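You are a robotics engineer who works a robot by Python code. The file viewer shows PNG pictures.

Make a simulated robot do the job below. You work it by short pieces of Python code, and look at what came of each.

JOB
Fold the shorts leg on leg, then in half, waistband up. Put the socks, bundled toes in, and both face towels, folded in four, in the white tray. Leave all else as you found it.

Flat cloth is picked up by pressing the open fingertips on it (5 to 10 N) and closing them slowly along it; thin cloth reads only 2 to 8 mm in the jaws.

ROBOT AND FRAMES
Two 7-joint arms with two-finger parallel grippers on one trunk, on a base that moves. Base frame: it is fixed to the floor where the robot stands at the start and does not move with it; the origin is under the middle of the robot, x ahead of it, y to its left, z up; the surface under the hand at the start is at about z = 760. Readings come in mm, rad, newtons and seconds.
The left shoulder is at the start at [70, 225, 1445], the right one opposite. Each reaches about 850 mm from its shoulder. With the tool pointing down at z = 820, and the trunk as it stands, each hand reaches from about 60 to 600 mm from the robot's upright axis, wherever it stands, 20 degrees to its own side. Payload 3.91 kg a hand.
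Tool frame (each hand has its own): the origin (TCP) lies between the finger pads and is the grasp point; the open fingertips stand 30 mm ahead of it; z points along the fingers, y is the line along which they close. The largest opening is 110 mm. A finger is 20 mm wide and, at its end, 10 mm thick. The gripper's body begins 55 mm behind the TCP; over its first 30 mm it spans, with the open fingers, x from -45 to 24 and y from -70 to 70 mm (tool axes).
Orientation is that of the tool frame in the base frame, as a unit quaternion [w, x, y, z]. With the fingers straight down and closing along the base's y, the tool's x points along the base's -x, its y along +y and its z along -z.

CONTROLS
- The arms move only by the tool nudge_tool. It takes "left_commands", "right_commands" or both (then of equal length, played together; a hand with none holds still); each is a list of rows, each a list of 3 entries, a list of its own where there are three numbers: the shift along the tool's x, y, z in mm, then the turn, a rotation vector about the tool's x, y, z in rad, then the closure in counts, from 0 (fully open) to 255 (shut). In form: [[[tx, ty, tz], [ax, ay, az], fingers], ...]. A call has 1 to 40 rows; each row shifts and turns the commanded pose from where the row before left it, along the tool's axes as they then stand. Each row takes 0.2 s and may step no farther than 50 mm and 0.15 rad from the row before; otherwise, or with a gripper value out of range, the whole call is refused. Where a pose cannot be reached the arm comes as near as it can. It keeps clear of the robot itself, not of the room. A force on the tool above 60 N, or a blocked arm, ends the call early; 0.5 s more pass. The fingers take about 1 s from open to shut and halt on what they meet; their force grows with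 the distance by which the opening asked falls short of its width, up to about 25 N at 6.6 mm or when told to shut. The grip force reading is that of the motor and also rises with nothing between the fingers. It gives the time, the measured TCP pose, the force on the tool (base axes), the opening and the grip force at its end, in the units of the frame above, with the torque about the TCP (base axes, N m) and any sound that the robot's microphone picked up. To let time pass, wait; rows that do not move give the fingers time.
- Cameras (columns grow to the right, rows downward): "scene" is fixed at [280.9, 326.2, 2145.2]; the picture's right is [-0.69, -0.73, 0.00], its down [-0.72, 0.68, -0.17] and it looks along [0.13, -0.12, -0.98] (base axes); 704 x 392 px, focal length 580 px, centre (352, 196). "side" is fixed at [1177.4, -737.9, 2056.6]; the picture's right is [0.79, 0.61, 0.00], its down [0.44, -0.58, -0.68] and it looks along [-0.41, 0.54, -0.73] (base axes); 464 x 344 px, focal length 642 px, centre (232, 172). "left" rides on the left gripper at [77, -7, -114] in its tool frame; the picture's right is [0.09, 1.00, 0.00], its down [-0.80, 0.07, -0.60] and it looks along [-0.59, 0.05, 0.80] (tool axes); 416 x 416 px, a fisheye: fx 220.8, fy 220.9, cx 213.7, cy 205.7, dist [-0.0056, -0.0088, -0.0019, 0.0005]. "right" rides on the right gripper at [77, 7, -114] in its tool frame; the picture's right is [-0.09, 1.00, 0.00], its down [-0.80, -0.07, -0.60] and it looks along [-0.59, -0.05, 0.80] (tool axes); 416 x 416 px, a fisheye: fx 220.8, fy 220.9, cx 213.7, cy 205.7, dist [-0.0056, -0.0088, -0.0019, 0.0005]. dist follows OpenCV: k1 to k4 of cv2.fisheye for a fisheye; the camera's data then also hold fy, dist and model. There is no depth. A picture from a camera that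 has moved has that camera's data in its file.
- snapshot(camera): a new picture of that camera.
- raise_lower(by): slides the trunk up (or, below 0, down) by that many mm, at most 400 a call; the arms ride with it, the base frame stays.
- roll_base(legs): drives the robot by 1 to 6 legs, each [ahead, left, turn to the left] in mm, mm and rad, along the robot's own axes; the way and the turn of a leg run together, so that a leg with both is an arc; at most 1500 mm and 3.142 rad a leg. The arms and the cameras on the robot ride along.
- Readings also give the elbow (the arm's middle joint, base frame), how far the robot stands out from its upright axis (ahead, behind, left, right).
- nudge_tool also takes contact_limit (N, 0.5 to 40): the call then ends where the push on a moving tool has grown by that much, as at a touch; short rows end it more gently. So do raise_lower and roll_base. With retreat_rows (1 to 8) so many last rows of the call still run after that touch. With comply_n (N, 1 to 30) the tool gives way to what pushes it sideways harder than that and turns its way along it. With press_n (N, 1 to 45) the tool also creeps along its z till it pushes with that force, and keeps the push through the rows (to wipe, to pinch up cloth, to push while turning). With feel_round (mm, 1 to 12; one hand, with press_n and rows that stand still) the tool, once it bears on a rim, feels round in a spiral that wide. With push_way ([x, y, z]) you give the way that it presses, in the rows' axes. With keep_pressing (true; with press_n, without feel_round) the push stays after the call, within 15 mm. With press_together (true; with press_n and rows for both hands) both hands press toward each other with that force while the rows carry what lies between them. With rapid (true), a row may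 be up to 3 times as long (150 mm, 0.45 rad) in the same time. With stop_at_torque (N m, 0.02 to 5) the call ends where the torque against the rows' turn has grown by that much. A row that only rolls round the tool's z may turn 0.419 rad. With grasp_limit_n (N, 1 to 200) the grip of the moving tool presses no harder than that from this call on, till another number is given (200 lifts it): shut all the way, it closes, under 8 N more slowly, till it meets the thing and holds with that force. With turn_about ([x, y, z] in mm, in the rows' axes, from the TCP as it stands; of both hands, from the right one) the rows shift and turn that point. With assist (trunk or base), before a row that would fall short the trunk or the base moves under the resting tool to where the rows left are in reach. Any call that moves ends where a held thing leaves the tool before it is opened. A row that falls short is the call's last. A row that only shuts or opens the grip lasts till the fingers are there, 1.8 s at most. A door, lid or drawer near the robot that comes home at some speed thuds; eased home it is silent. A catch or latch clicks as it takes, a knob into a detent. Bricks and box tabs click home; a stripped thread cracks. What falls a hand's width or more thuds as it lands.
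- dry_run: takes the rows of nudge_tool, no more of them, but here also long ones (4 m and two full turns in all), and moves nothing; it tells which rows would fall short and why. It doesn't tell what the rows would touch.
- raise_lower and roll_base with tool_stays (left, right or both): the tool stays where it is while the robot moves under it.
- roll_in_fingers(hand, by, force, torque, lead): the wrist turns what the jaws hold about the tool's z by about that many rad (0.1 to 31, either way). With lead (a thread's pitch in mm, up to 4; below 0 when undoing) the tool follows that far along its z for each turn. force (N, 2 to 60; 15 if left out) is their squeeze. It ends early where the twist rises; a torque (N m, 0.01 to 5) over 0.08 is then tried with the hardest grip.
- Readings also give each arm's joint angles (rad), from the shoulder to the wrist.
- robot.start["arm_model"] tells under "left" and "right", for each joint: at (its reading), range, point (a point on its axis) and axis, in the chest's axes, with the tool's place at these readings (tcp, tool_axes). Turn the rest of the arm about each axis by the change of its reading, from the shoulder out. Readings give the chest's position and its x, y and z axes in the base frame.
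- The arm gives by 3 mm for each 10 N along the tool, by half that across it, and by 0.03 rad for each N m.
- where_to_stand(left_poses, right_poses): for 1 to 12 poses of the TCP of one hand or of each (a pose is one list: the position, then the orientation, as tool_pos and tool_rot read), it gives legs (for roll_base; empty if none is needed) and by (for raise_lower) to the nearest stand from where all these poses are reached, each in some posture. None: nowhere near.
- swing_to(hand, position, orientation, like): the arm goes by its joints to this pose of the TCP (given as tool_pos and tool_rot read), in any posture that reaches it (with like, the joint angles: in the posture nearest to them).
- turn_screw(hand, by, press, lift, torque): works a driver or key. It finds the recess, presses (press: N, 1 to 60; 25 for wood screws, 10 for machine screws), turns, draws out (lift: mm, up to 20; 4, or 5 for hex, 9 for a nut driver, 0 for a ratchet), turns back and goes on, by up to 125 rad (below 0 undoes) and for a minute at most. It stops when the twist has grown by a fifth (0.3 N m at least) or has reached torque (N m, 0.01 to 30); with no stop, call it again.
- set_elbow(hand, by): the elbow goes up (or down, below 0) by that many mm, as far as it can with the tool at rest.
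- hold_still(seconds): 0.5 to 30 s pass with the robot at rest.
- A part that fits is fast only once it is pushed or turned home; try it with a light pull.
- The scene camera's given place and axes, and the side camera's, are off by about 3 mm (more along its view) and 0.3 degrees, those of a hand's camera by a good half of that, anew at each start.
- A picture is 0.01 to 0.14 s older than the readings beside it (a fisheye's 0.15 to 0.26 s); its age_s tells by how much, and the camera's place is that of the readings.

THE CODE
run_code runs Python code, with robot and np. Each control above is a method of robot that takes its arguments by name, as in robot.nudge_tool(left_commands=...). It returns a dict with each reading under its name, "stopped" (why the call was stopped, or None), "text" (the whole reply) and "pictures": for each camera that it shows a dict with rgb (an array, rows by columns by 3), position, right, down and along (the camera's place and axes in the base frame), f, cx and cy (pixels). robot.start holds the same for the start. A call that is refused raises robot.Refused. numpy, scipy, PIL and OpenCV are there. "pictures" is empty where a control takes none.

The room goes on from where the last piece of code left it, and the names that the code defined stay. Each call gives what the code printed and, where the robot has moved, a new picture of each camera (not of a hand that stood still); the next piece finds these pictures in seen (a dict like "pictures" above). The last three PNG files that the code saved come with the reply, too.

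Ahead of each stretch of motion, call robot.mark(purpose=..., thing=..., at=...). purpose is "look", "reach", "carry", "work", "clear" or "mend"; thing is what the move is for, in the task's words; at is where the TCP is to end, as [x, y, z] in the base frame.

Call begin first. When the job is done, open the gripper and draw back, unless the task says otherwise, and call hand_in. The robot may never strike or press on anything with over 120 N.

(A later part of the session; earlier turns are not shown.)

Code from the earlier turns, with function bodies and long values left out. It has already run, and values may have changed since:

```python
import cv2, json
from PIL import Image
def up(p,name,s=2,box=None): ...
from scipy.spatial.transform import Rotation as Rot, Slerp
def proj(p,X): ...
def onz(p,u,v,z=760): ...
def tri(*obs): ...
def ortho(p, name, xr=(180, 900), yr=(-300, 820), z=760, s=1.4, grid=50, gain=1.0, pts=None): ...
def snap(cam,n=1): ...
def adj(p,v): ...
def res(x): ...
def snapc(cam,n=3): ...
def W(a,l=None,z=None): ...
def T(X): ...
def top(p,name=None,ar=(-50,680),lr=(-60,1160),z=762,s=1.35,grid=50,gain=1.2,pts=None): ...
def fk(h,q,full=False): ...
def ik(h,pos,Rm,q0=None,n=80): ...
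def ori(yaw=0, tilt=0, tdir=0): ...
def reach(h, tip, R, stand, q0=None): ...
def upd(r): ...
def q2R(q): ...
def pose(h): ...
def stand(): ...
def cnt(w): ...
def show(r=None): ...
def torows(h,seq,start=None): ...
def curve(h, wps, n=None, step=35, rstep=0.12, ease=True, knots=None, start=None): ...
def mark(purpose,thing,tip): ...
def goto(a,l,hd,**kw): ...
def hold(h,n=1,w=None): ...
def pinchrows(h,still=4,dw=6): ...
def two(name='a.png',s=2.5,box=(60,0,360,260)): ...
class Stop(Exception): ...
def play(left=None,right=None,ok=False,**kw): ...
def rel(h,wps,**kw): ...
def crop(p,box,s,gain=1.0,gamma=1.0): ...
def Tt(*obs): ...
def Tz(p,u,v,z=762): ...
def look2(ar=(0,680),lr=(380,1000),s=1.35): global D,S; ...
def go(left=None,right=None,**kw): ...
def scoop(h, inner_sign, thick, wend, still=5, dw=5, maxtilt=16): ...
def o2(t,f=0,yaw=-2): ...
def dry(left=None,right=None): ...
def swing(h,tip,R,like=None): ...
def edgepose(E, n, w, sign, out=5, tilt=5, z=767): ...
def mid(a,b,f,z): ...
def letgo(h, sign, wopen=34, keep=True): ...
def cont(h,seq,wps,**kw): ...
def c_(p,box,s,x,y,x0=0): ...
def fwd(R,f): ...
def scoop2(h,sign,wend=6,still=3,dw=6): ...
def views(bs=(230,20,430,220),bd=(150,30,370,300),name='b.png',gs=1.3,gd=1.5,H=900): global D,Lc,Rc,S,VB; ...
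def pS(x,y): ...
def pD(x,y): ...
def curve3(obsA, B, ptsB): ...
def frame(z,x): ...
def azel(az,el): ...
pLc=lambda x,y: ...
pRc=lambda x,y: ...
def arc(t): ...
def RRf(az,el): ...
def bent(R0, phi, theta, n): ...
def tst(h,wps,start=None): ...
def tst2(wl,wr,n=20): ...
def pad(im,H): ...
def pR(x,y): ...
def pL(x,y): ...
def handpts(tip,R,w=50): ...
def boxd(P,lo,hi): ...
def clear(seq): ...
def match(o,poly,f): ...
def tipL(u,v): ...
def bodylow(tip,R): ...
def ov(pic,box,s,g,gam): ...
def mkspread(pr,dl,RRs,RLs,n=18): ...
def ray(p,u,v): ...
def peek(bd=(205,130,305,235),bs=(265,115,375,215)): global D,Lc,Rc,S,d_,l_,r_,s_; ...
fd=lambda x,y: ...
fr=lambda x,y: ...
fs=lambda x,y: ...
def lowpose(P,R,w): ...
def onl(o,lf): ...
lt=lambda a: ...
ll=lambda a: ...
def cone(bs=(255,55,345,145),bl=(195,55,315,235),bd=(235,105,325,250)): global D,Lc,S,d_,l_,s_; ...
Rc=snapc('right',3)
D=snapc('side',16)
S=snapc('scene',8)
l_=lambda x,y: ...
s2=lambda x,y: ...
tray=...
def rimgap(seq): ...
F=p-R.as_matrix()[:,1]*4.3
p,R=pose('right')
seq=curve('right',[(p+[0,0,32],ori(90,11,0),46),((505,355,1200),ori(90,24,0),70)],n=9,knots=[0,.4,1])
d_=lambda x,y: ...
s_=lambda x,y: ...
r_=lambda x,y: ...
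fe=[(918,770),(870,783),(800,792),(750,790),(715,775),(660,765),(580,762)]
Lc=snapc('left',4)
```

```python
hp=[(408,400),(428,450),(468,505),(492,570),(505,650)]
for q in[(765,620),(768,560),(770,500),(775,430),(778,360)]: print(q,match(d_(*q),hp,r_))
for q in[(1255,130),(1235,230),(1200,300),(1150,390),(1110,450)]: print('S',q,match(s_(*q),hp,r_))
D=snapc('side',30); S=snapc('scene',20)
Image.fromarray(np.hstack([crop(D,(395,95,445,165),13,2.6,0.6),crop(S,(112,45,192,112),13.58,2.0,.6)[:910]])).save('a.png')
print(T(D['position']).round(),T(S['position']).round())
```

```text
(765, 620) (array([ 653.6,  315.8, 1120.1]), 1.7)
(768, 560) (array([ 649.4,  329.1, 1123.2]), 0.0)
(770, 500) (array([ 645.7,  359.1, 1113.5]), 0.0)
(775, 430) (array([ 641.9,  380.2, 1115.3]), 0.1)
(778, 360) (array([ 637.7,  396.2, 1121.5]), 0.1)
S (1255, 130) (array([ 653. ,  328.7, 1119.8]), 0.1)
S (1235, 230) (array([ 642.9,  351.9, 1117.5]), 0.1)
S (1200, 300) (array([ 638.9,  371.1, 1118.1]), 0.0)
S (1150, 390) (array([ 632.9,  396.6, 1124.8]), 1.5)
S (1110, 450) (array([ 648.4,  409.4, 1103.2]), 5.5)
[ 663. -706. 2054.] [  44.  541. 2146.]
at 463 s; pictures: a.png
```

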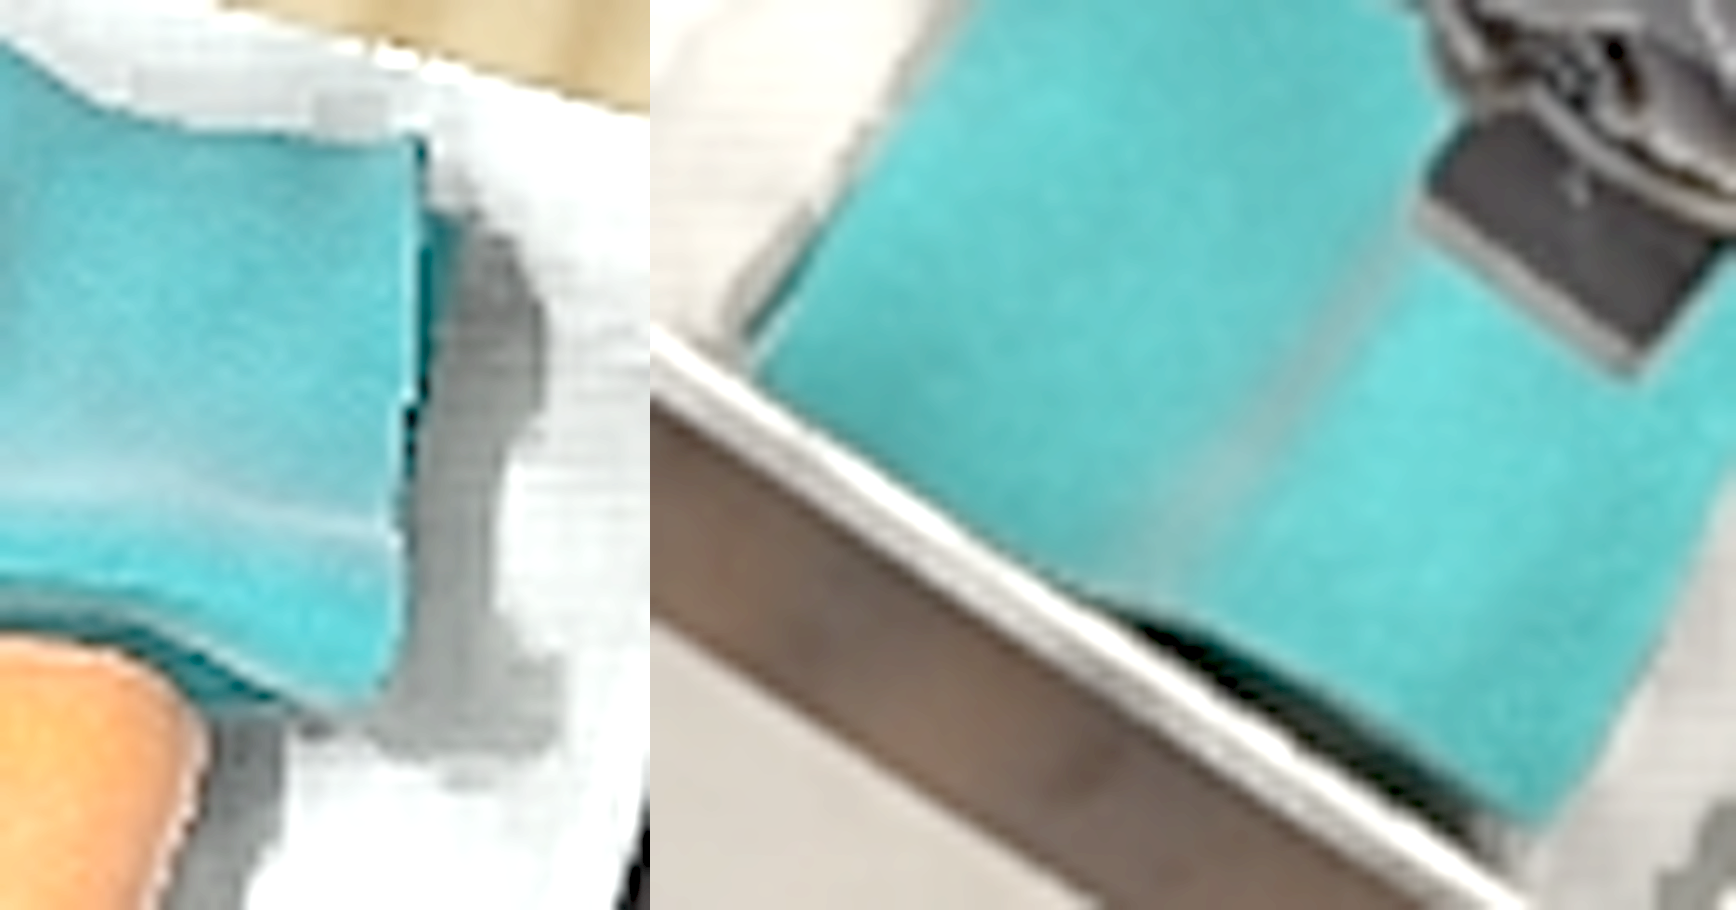

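```python
rng=np.random.default_rng(0); p0,R0=pose('right')
cr=np.array([-0.09,1,0]);cd=np.array([-0.8,-0.07,-0.6]);ca=np.array([-0.59,-0.05,0.8])
tg=np.array([(640,335,1090),(640,385,1090),(638,435,1090),(640,385,1115)],float)
res=[]
for _ in range(40000):
    R=ori(rng.uniform(60,200),rng.uniform(10,80),rng.uniform(-20,120)); M=R.as_matrix()
    H=handpts(np.zeros(3),R,90); cam=M@np.array([77,7,-114-30])
    t=np.array([692-H[:,0].max(),0,1146-H[:,2].min()]); 
    for cl in (270,310,350):
        t[1]=cl-cam[1]; C=t+cam; V=(tg-C)@M
        x,y,z=V@cr,V@cd,V@ca; th=np.arctan2(np.hypot(x,y),z); u=213.7+220*th*x/np.hypot(x,y); v=205.7+220*th*y/np.hypot(x,y)
        if th.max()>0.9 or v.max()>222 or np.any((v>150)&((u<150)|(u>272))): continue
        ang=np.degrees(np.arctan2(C[0]-640,C[2]-1117))
        res.append((ang-4*(R0.inv()*R).magnitude(),ang,t.copy(),R,C))
res.sort(key=lambda r:-r[0])
for sc,ang,t,R,C in res[:8]:
    s=curve('right',[(t,R,90)],n=16)
    print(round(ang),t.round(),R.as_matrix()[:,2].round(2),R.as_matrix()[:,0].round(2),C.round(),round((R0.inv()*R).magnitude(),2),dry(right=s)[:70])
```

```text
15 [ 604.  412. 1198.] [ 0.06  0.94 -0.33] [ 1.   -0.06  0.02] [ 673.  270. 1240.] 1.69 right hand would fall short: row 16 (row 16: the arm is stretched; sho
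15 [ 604.  412. 1198.] [ 0.06  0.94 -0.34] [ 1.   -0.06  0.01] [ 673.  270. 1240.] 1.69 right hand would fall short: row 16 (row 16: the arm is stretched; sho
14 [ 597.  406. 1197.] [ 0.    0.92 -0.4 ] [ 1.   -0.02 -0.03] [ 673.  270. 1245.] 1.68 right hand would fall short: row 16 (row 16: the arm is stretched; sho
14 [ 608.  413. 1198.] [ 0.09  0.93 -0.35] [ 1.   -0.09  0.02] [ 672.  270. 1243.] 1.66 right hand would fall short: row 16 (row 16: the arm is stretched; sho
15 [ 592.  405. 1198.] [-0.03  0.94 -0.35] [1.   0.03 0.01] [ 673.  270. 1243.] 1.76 right hand would fall short: row 16 (row 16: the arm is stretched; sho
14 [ 600.  408. 1197.] [ 0.03  0.92 -0.4 ] [ 1.   -0.03 -0.01] [ 673.  270. 1247.] 1.68 right hand would fall short: row 16 (row 16: the arm is stretched; sho
14 [ 590.  402. 1197.] [-0.05  0.92 -0.4 ] [ 1.    0.04 -0.02] [ 673.  270. 1246.] 1.74 right hand would fall short: row 16 (row 16: the arm is stretched; sho
14 [ 595.  406. 1198.] [-0.    0.94 -0.33] [1.   0.02 0.06] [ 673.  270. 1244.] 1.78 right hand would fall short: row 16 (row 16: the arm is stretched; sho
at 463 s; pictures: scene, side
```

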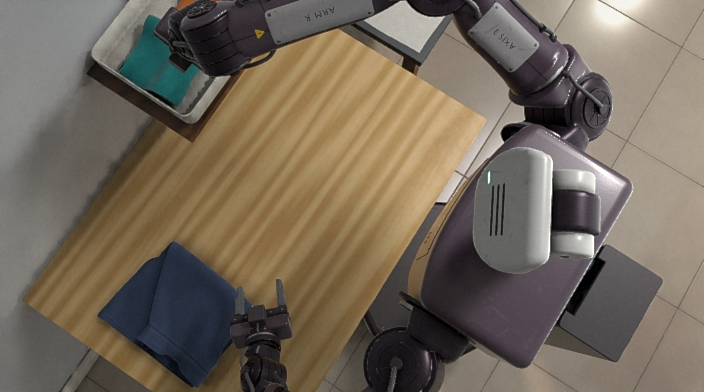

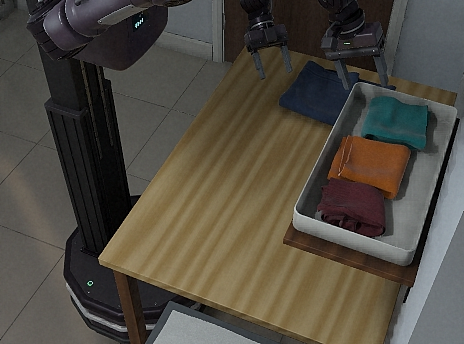

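```python
print(dry(right=curve('right',[(res[0][2],res[0][3],90)],n=16))[:420])
res=[]
for _ in range(60000):
    az,el,ro=rng.uniform(40,100),rng.uniform(-45,0),rng.uniform(-50,30)
    z=azel(az,el); R=frame(z,azel(az-90,0))*Rot.from_euler('z',ro,degrees=True); M=R.as_matrix()
    H=handpts(np.zeros(3),R,40); cam=M@np.array([77,7,-144])
    t=np.array([693-H[:,0].max(),0,1146-H[:,2].min()])
    for cl in (230,260,290):
        t[1]=cl-cam[1]; C=t+cam; V=(tg-C)@M
        x,y,zz=V@cr,V@cd,V@ca; th=np.arctan2(np.hypot(x,y),zz); u=213.7+220*th*x/np.hypot(x,y); v=205.7+220*th*y/np.hypot(x,y)
        if th.max()>0.9 or v.max()>215 or np.any((v>152)&(u>150)&(u<275)): continue
        ang=np.degrees(np.arctan2(C[0]-640,C[2]-1117)); wr=t-220*M[:,2]
        res.append((ang,np.linalg.norm(wr-[-78,128,1400]),t.copy(),R,C,(round(az),round(el),round(ro))))
for lim in (680,665,650,635):
    rr=sorted([r for r in res if r[1]<lim],key=lambda r:-r[0])
    for ang,dw,t,R,C,pp in rr[:2]:
        print(lim,round(ang),round(dw),t.round(),pp,C.round(),round((R0.inv()*R).magnitude(),2),dry(right=curve('right',[(t,R,40)],n=16))[:150])
```

```text
right hand would fall short: row 16 (row 16: the arm is stretched; short by 6.0 mm and 0.07 rad; no clear posture reaches the last pose from here; it does with the base 100.0 mm ahead and 0.0 to the left; it does with the tool turned by [0.035, -0.175, -0.489] rad about the base axes; with assist the robot looks for a place from which the rows are in reach)
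680 19 680 [ 635.  390. 1211.] (74, -1, 5) [ 669.  230. 1201.] 1.63 every row is in reach
680 19 680 [ 636.  390. 1211.] (74, -1, 5) [ 668.  230. 1200.] 1.63 every row is in reach
665 15 665 [ 680.  392. 1198.] (56, -9, 4) [ 664.  230. 1209.] 1.34 every row is in reach
665 15 665 [ 679.  392. 1206.] (57, -5, 9) [ 662.  230. 1200.] 1.36 every row is in reach
650 7 649 [ 682.  381. 1183.] (50, -21, -10) [ 655.  230. 1239.] 1.26 every row is in reach
650 7 649 [ 682.  381. 1181.] (50, -21, -9) [ 655.  230. 1239.] 1.24 every row is in reach
635 -2 635 [ 680.  378. 1180.] (43, -22, -7) [ 637.  230. 1235.] 1.14 every row is in reach
635 -2 635 [ 679.  374. 1174.] (43, -26, -6) [ 636.  230. 1238.] 1.08 every row is in reach
at 463 s; pictures: scene, side
```

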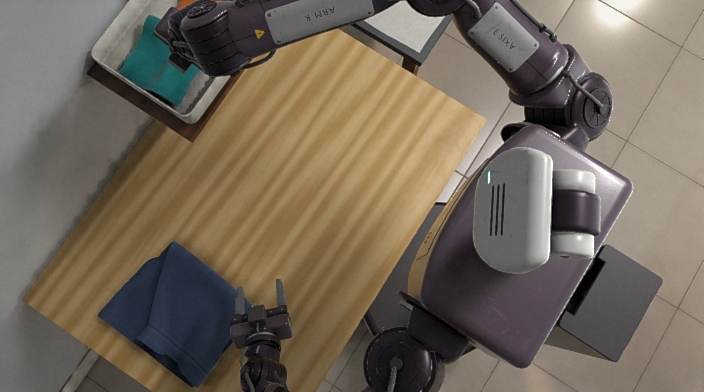

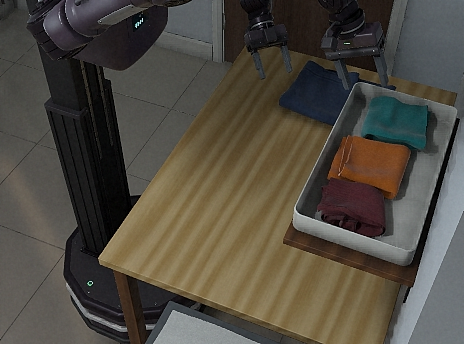

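```python
Rv=frame(azel(74,-2),azel(-16,0))*Rot.from_euler('z',5,degrees=True)
sl=Slerp([0,1],Rot.concatenate([pose('right')[1],Rv]))
seq=curve('right',[((575,375,1222),sl(.5),70),((636,390,1217),Rv,70)],n=17)
print([(int(handpts(*s)[:,0].max()),int(handpts(*s)[:,2].min())) for s in seq])
mark('look','teal face towel',seq[-1][0])
r=go(None,seq)
Rc=snapc('right',10); D=snapc('side',8); S=snapc('scene',8)
Image.fromarray(crop(Rc,(0,0,416,416),2.3,1.5,.8)).save('b.png')
u=proj(Rc,W(np.array([635,385,1100.]))); print(u); bx=(int(max(0,u[0]-70)),int(u[1]-55),int(max(0,u[0]-70))+140,int(u[1]+55))
Image.fromarray(crop(Rc,bx,9,2.0,.7)).save('a.png')
```

```text
[(551, 1183), (557, 1184), (564, 1185), (572, 1186), (580, 1186), (587, 1186), (595, 1186), (603, 1184), (610, 1182), (616, 1180), (623, 1179), (628, 1177), (641, 1174), (657, 1168), (671, 1162), (683, 1157), (693, 1153)]
DRY 17 every row is in reach
stopped: None ["right joints allow a turn about the tool's z of: [3.142, -3.142]", 'stops so far: 1']
left tip [215.2 631.3 930.4] z [ 0.54 -0.54 -0.64] x [-0.46  0.46 -0.76] w 70.0 gf 0.1 F [ 2.3 -0.8 -0.9] elb [-131.  877. 1326.] q [ 1.23  1.81 -2.12  2.2  -0.06  0.15  0.88]
right tip [ 638.3  389.9 1216.7] z [ 0.27  0.96 -0.03] x [ 0.96 -0.27 -0.09] w 69.6 gf 0.1 F [4.4 1.6 0. ] elb [ 217.  166. 1278.] q [ 1.44 -0.05 -1.55  0.04 -0.04  1.21 -0.09]
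stand [-147.6  353.5   -0.4 1317.2] t 467.4
[356.8675 159.9904]
at 467 s; pictures: scene, right, side, b.png, a.png
```

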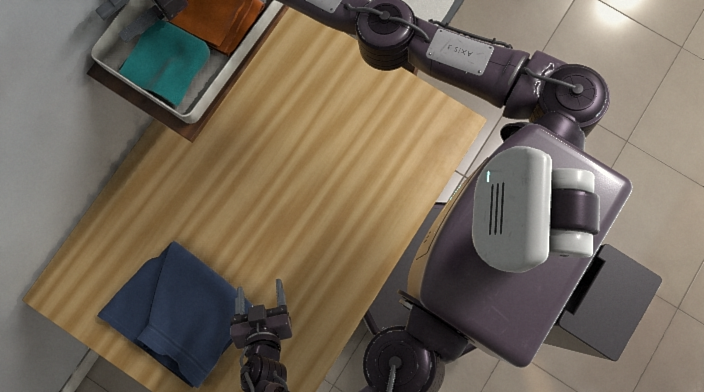

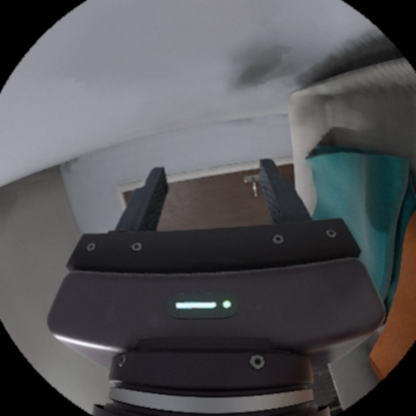

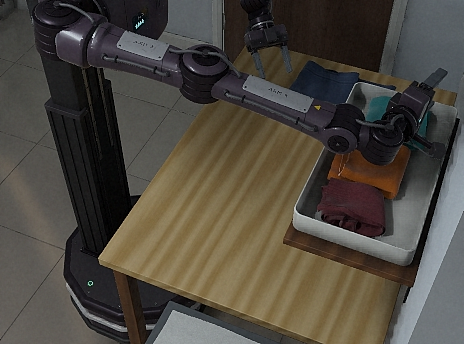

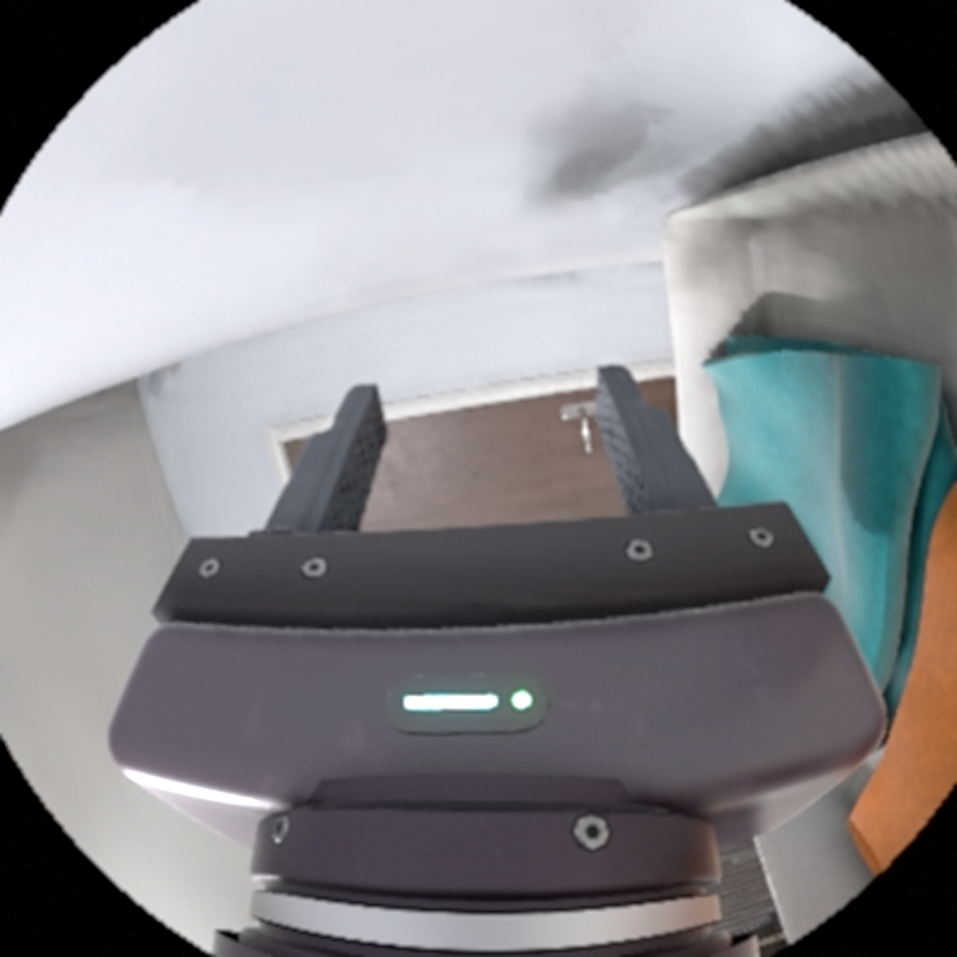

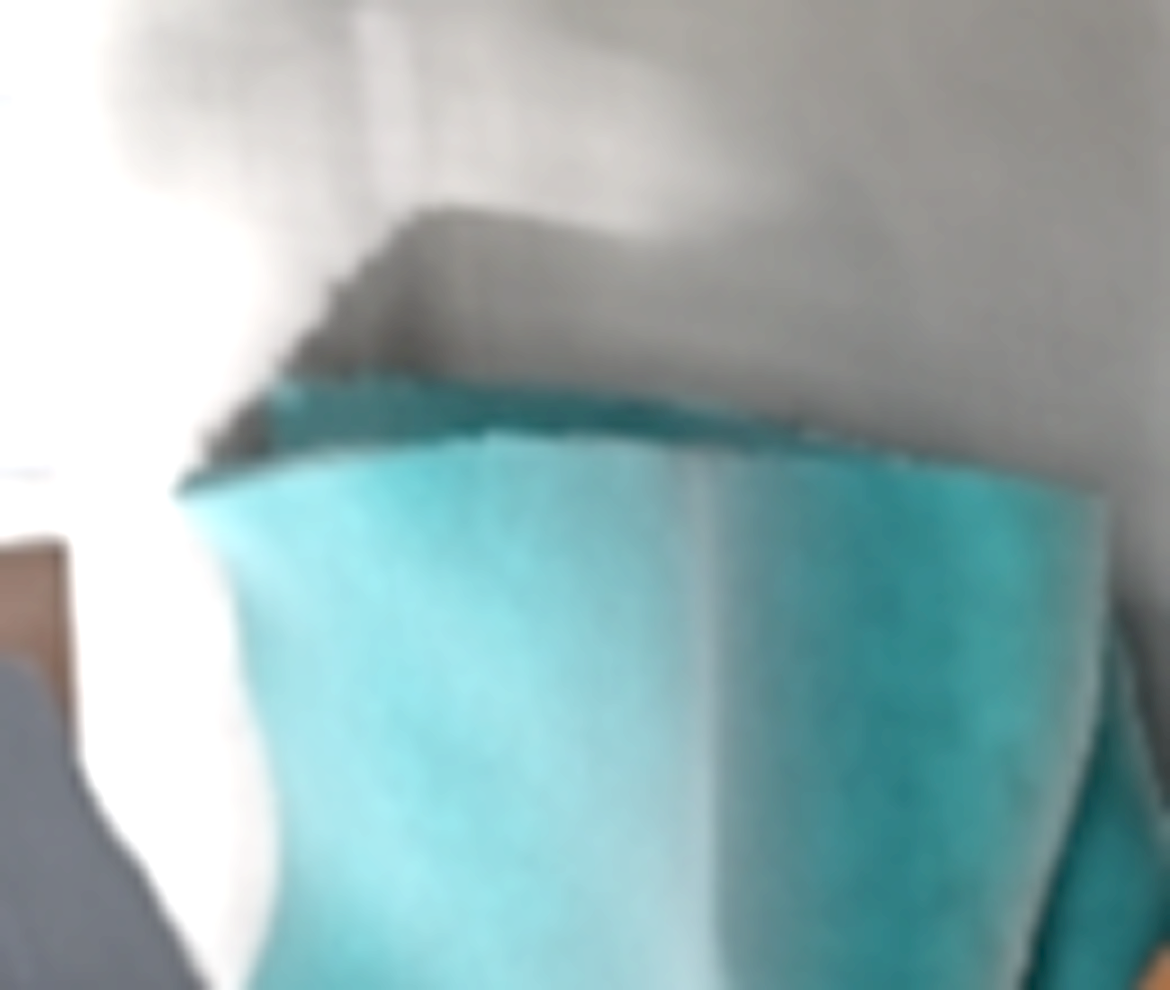

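```python
r2=lambda x,y:c_(Rc,bx[:2],9,x,y); d2=lambda x,y:c_(D,(395,95),13,x,y)
print('B1 corner',Tt(r2(178,492),d2(412,135)),'B2 corner',Tt(r2(275,385),d2(463,220)))
b2=[(275,380),(400,378),(550,390),(700,408),(800,430),(900,455)]; b1=[(178,490),(330,455),(500,435),(700,445),(900,462),(1100,495)]
for q in[(455,255),(445,290),(432,360),(420,430),(412,480)]: print('B2',match(d2(*q),b2,r2))
for q in[(415,200),(414,300),(408,400),(398,520),(398,620)]: print('B1',match(d2(*q),b1,r2))
print('floor seen up to',[tuple(map(float,Tz(*r2(*q),1084))) for q in b2+[(1100,490),(1115,600)]])
print('wall foot',Tz(*r2(410,300),1082),Tz(*r2(390,100),1082))
S=snapc('scene',30)
Image.fromarray(np.hstack([crop(S,(112,10,217,115),8.6,1.7,.75),crop(Rc,(295,135,395,195),9,1.6,.6).repeat(1,0)[:540].transpose(1,0,2)[:900].copy() if 0 else cv2.resize(crop(S,(135,78,185,112),18,3.2,.55),(900,612)).repeat(1,0)[:612].tolist() and np.vstack([crop(S,(135,78,185,112),18,3.2,.55),np.zeros((291,900,3),np.uint8)])])).save('a.png')
```

```text
B1 corner (array([ 630.4,  427.7, 1129.8]), [1.6, 1.6]) B2 corner (array([ 642.2,  420.2, 1121. ]), [1.2, 1.2])
B2 (array([ 641.3,  430.9, 1103.6]), 0.0)
B2 (array([ 641.5,  425.1, 1100.5]), 0.0)
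B2 (array([ 643.1,  406. , 1101.3]), 0.0)
B2 (array([ 645. ,  385.4, 1103.8]), 0.1)
B2 (array([ 646.3,  370.7, 1105.7]), 0.0)
B1 (array([ 632.3,  436.5, 1108.2]), 0.0)
B1 (array([ 637.5,  409.7, 1109.8]), 0.1)
B1 (array([ 641.8,  384.8, 1109.9]), 0.1)
B1 (array([ 646.4,  351. , 1114.1]), 0.1)
B1 (array([ 651.5,  317.6, 1123.6]), 0.0)
floor seen up to [(631.5, 502.5, 1084.0), (636.2, 462.4, 1084.0), (639.2, 425.3, 1084.0), (641.2, 395.9, 1084.0), (641.6, 379.4, 1084.0), (641.8, 364.6, 1084.0), (643.7, 339.1, 1084.0), (635.9, 336.9, 1084.0)]
wall foot [ 646.2  461.7 1082. ] [ 671.6  461.6 1082. ]
at 467 s; pictures: a.png
```

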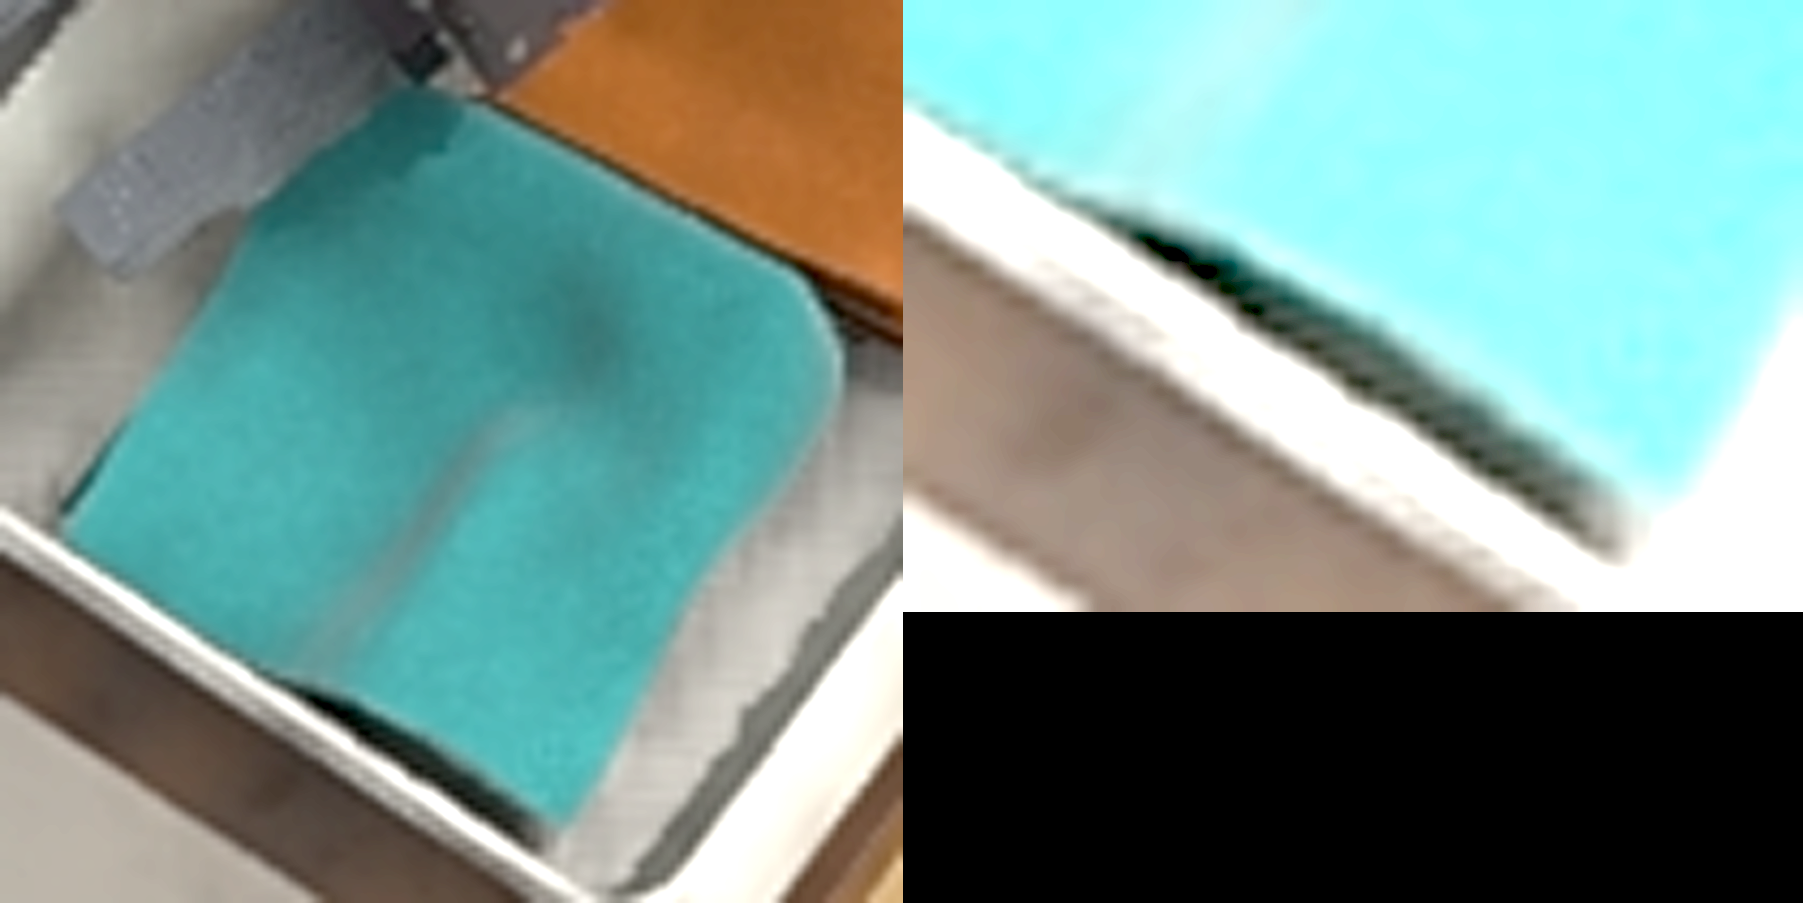

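```python
p,R=pose('right'); Re=frame(azel(60,-30),azel(-30,0))
sl=Slerp([0,1],Rot.concatenate([R,Re]))
seq=curve('right',[((560,375,1230),sl(.2),80),((290,270,1200),Re,105)],n=15)
print([(int(handpts(*s)[:,0].max()),c[0]) for s,c in zip(seq,clear(seq))])
mark('clear','teal face towel',seq[-1][0])
r=go(None,seq)
S=snapc('scene',10); D=snapc('side',10)
Image.fromarray(cv2.resize(np.clip(S['rgb']*1.35,0,255).astype(np.uint8),None,fx=2.4,fy=2.4,interpolation=cv2.INTER_CUBIC)).save('a.png')
Image.fromarray(crop(D,(265,45,464,280),4.6,1.9,.8)).save('b.png')
st=robot.start['pictures']
Image.fromarray(np.vstack([np.hstack([st['scene']['rgb'],np.pad(st['side']['rgb'],((0,48),(0,0),(0,0)))]),np.hstack([S['rgb'],np.pad(D['rgb'],((0,48),(0,0),(0,0)))])]).astype(float).__mul__(1.4).clip(0,255).astype(np.uint8)).resize((1752,1176)).save('c.png')
```

```text
[(679, 28), (657, 34), (633, 41), (607, 45), (579, 48), (549, 47), (519, 46), (489, 45), (460, 57), (431, 77), (404, 99), (380, 120), (357, 141), (338, 159), (322, 174)]
DRY 15 every row is in reach
stopped: None ["right joints allow a turn about the tool's z of: [2.967, -2.967]", 'stops so far: 1']
left tip [214.8 630.8 930.6] z [ 0.54 -0.54 -0.65] x [-0.46  0.46 -0.76] w 70.0 gf 0.1 F [ 1.6 -1.2  0.6] elb [-129.  877. 1326.] q [ 1.23  1.8  -2.12  2.19 -0.06  0.15  0.89]
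right tip [ 285.8  269.8 1201.7] z [ 0.43  0.75 -0.5 ] x [ 0.87 -0.5   0.  ] w 103.2 gf 0.0 F [ 3.   1.6 -1.5] elb [ -34. -166. 1326.] q [ 1.76  1.48 -1.63  2.44 -0.59  0.14  0.04]
stand [-147.6  353.5   -0.4 1317.9] t 471.1
at 471 s; pictures: scene, right, side, a.png, b.png, c.png
```

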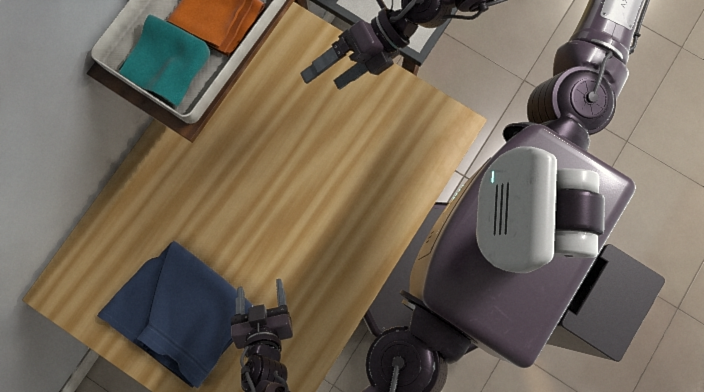

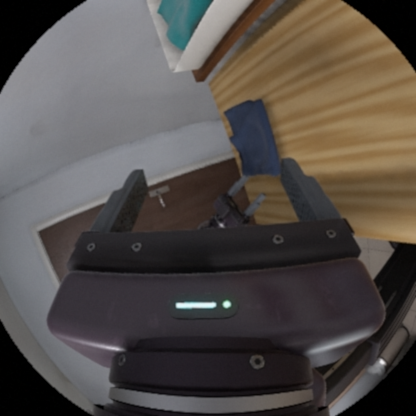

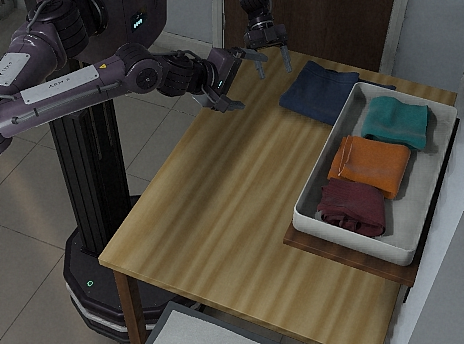

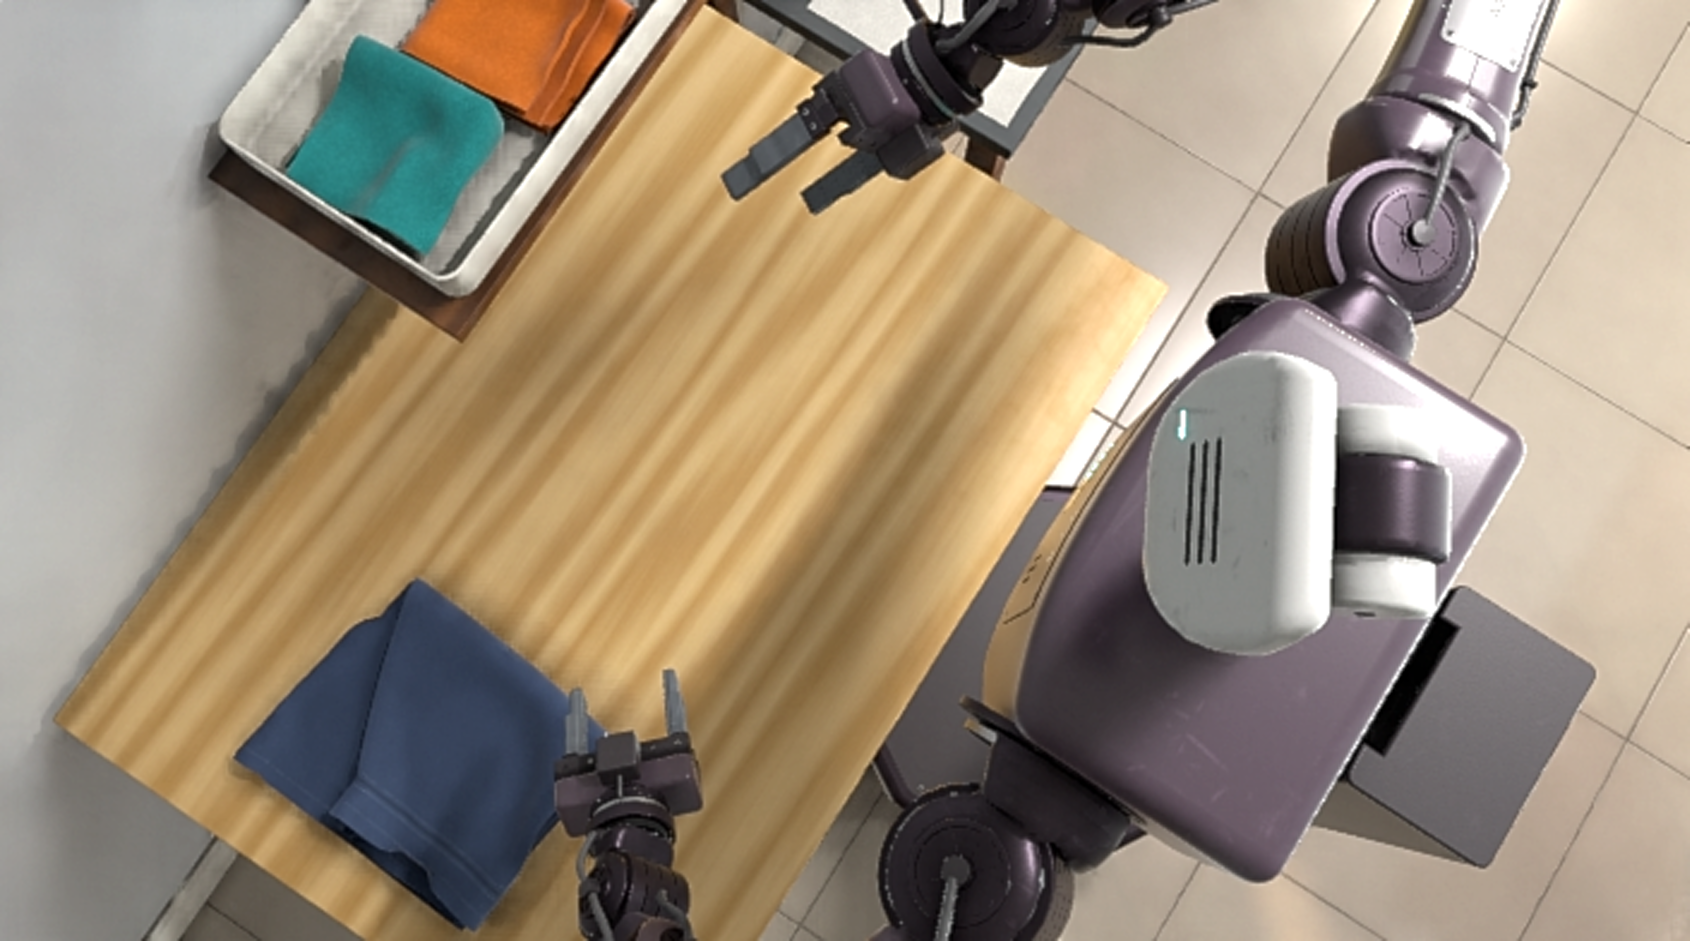

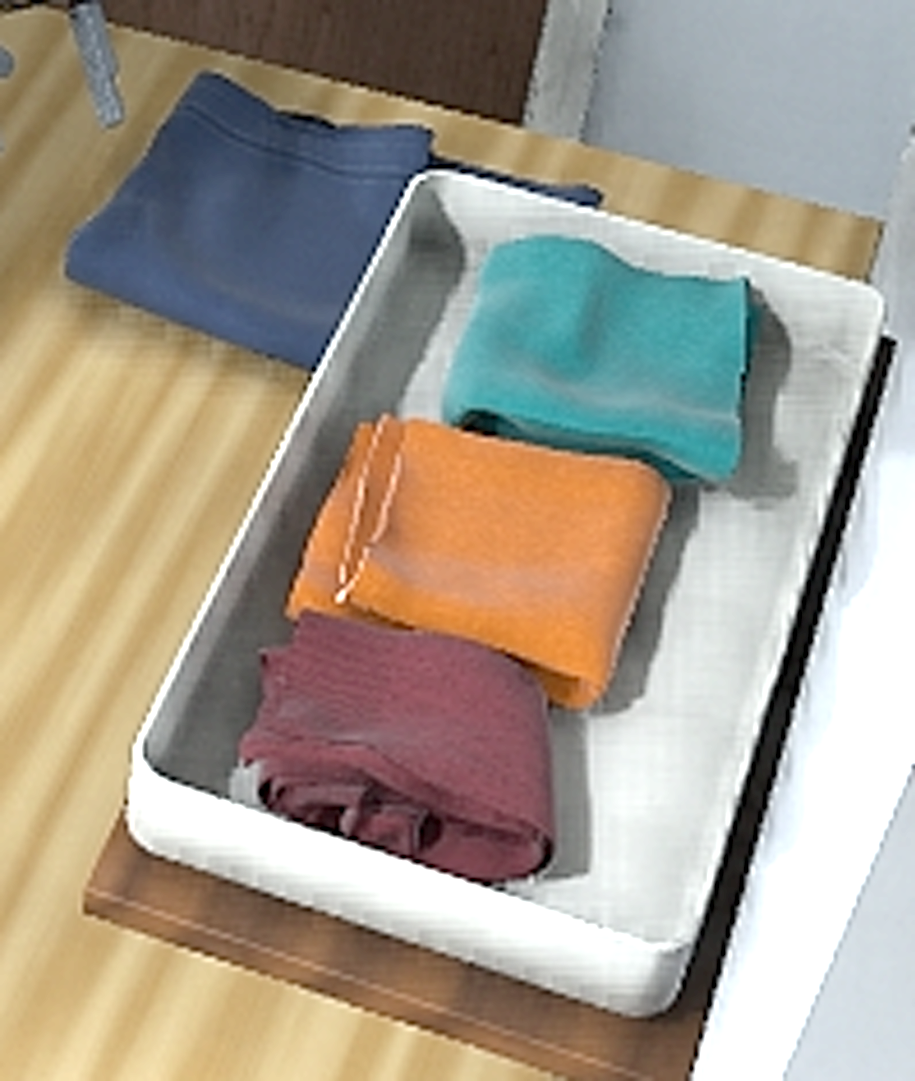

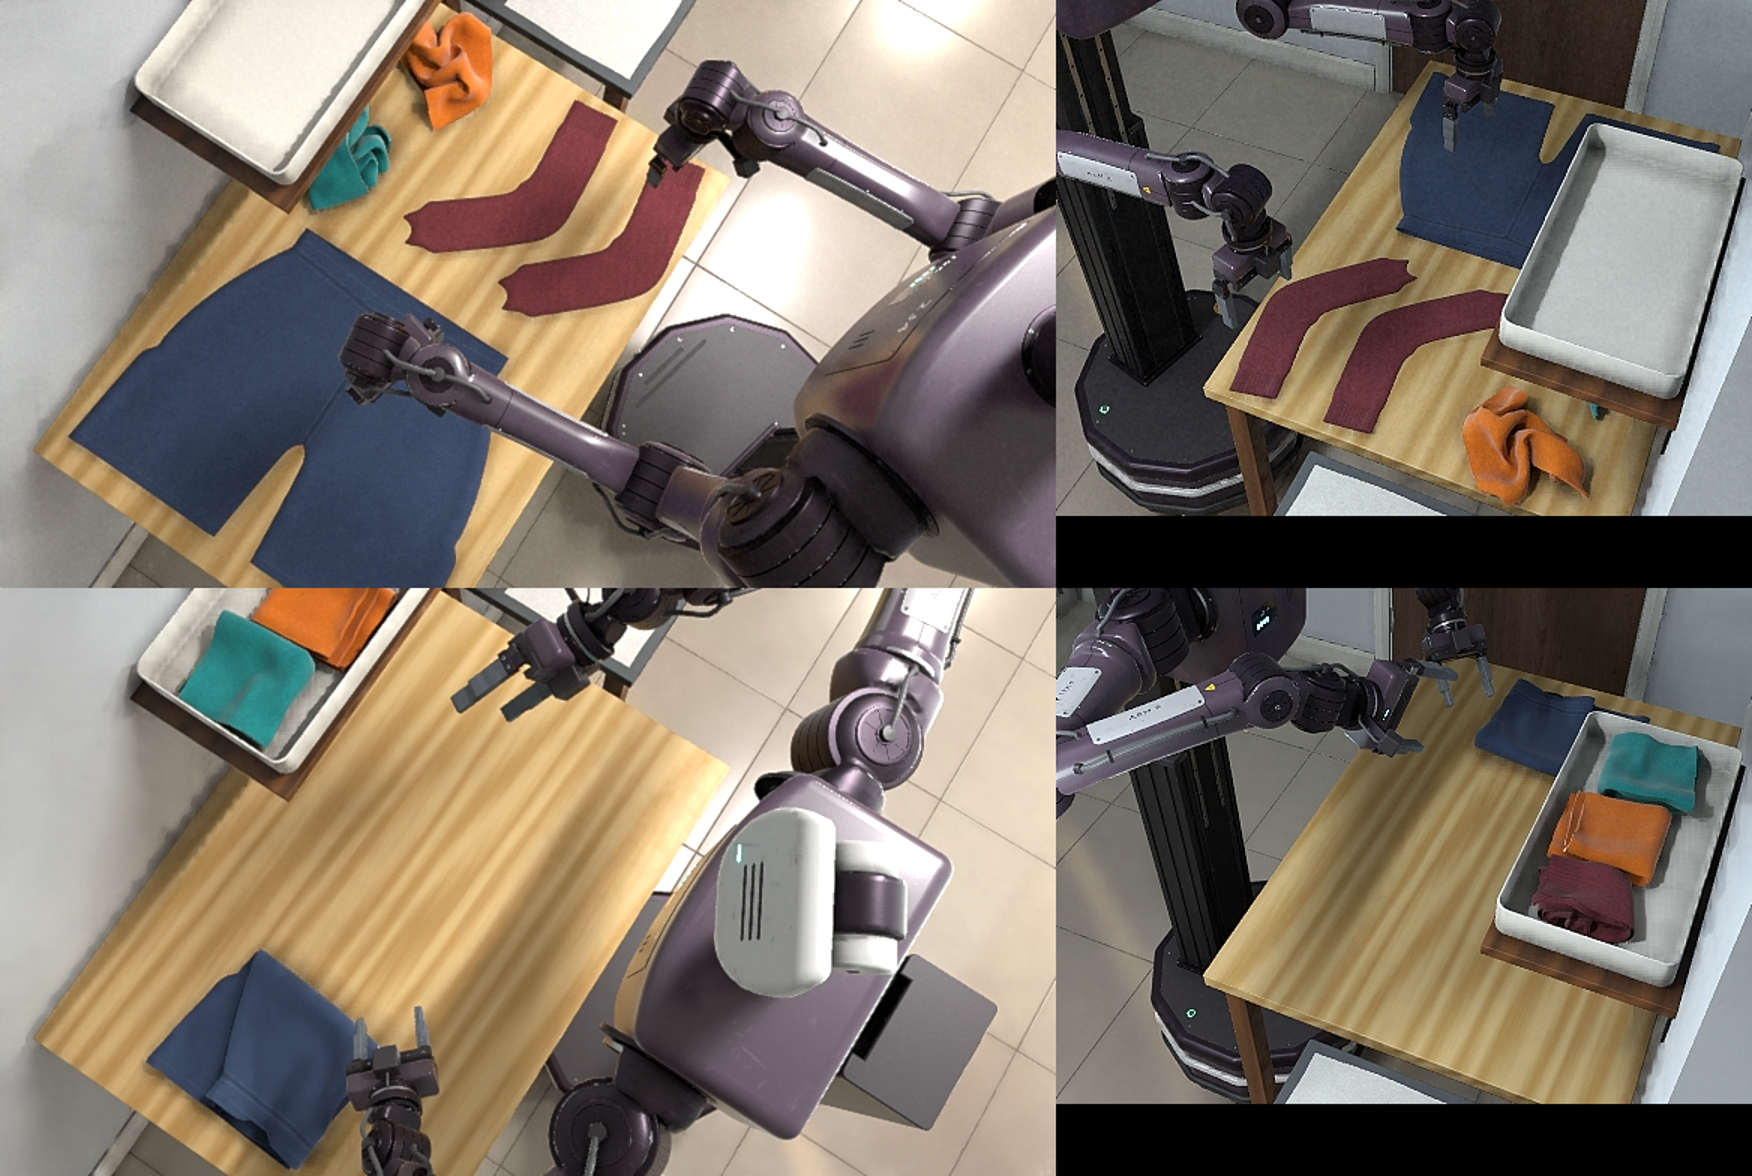

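Request:
hand_in()

```text
Handed in.
```

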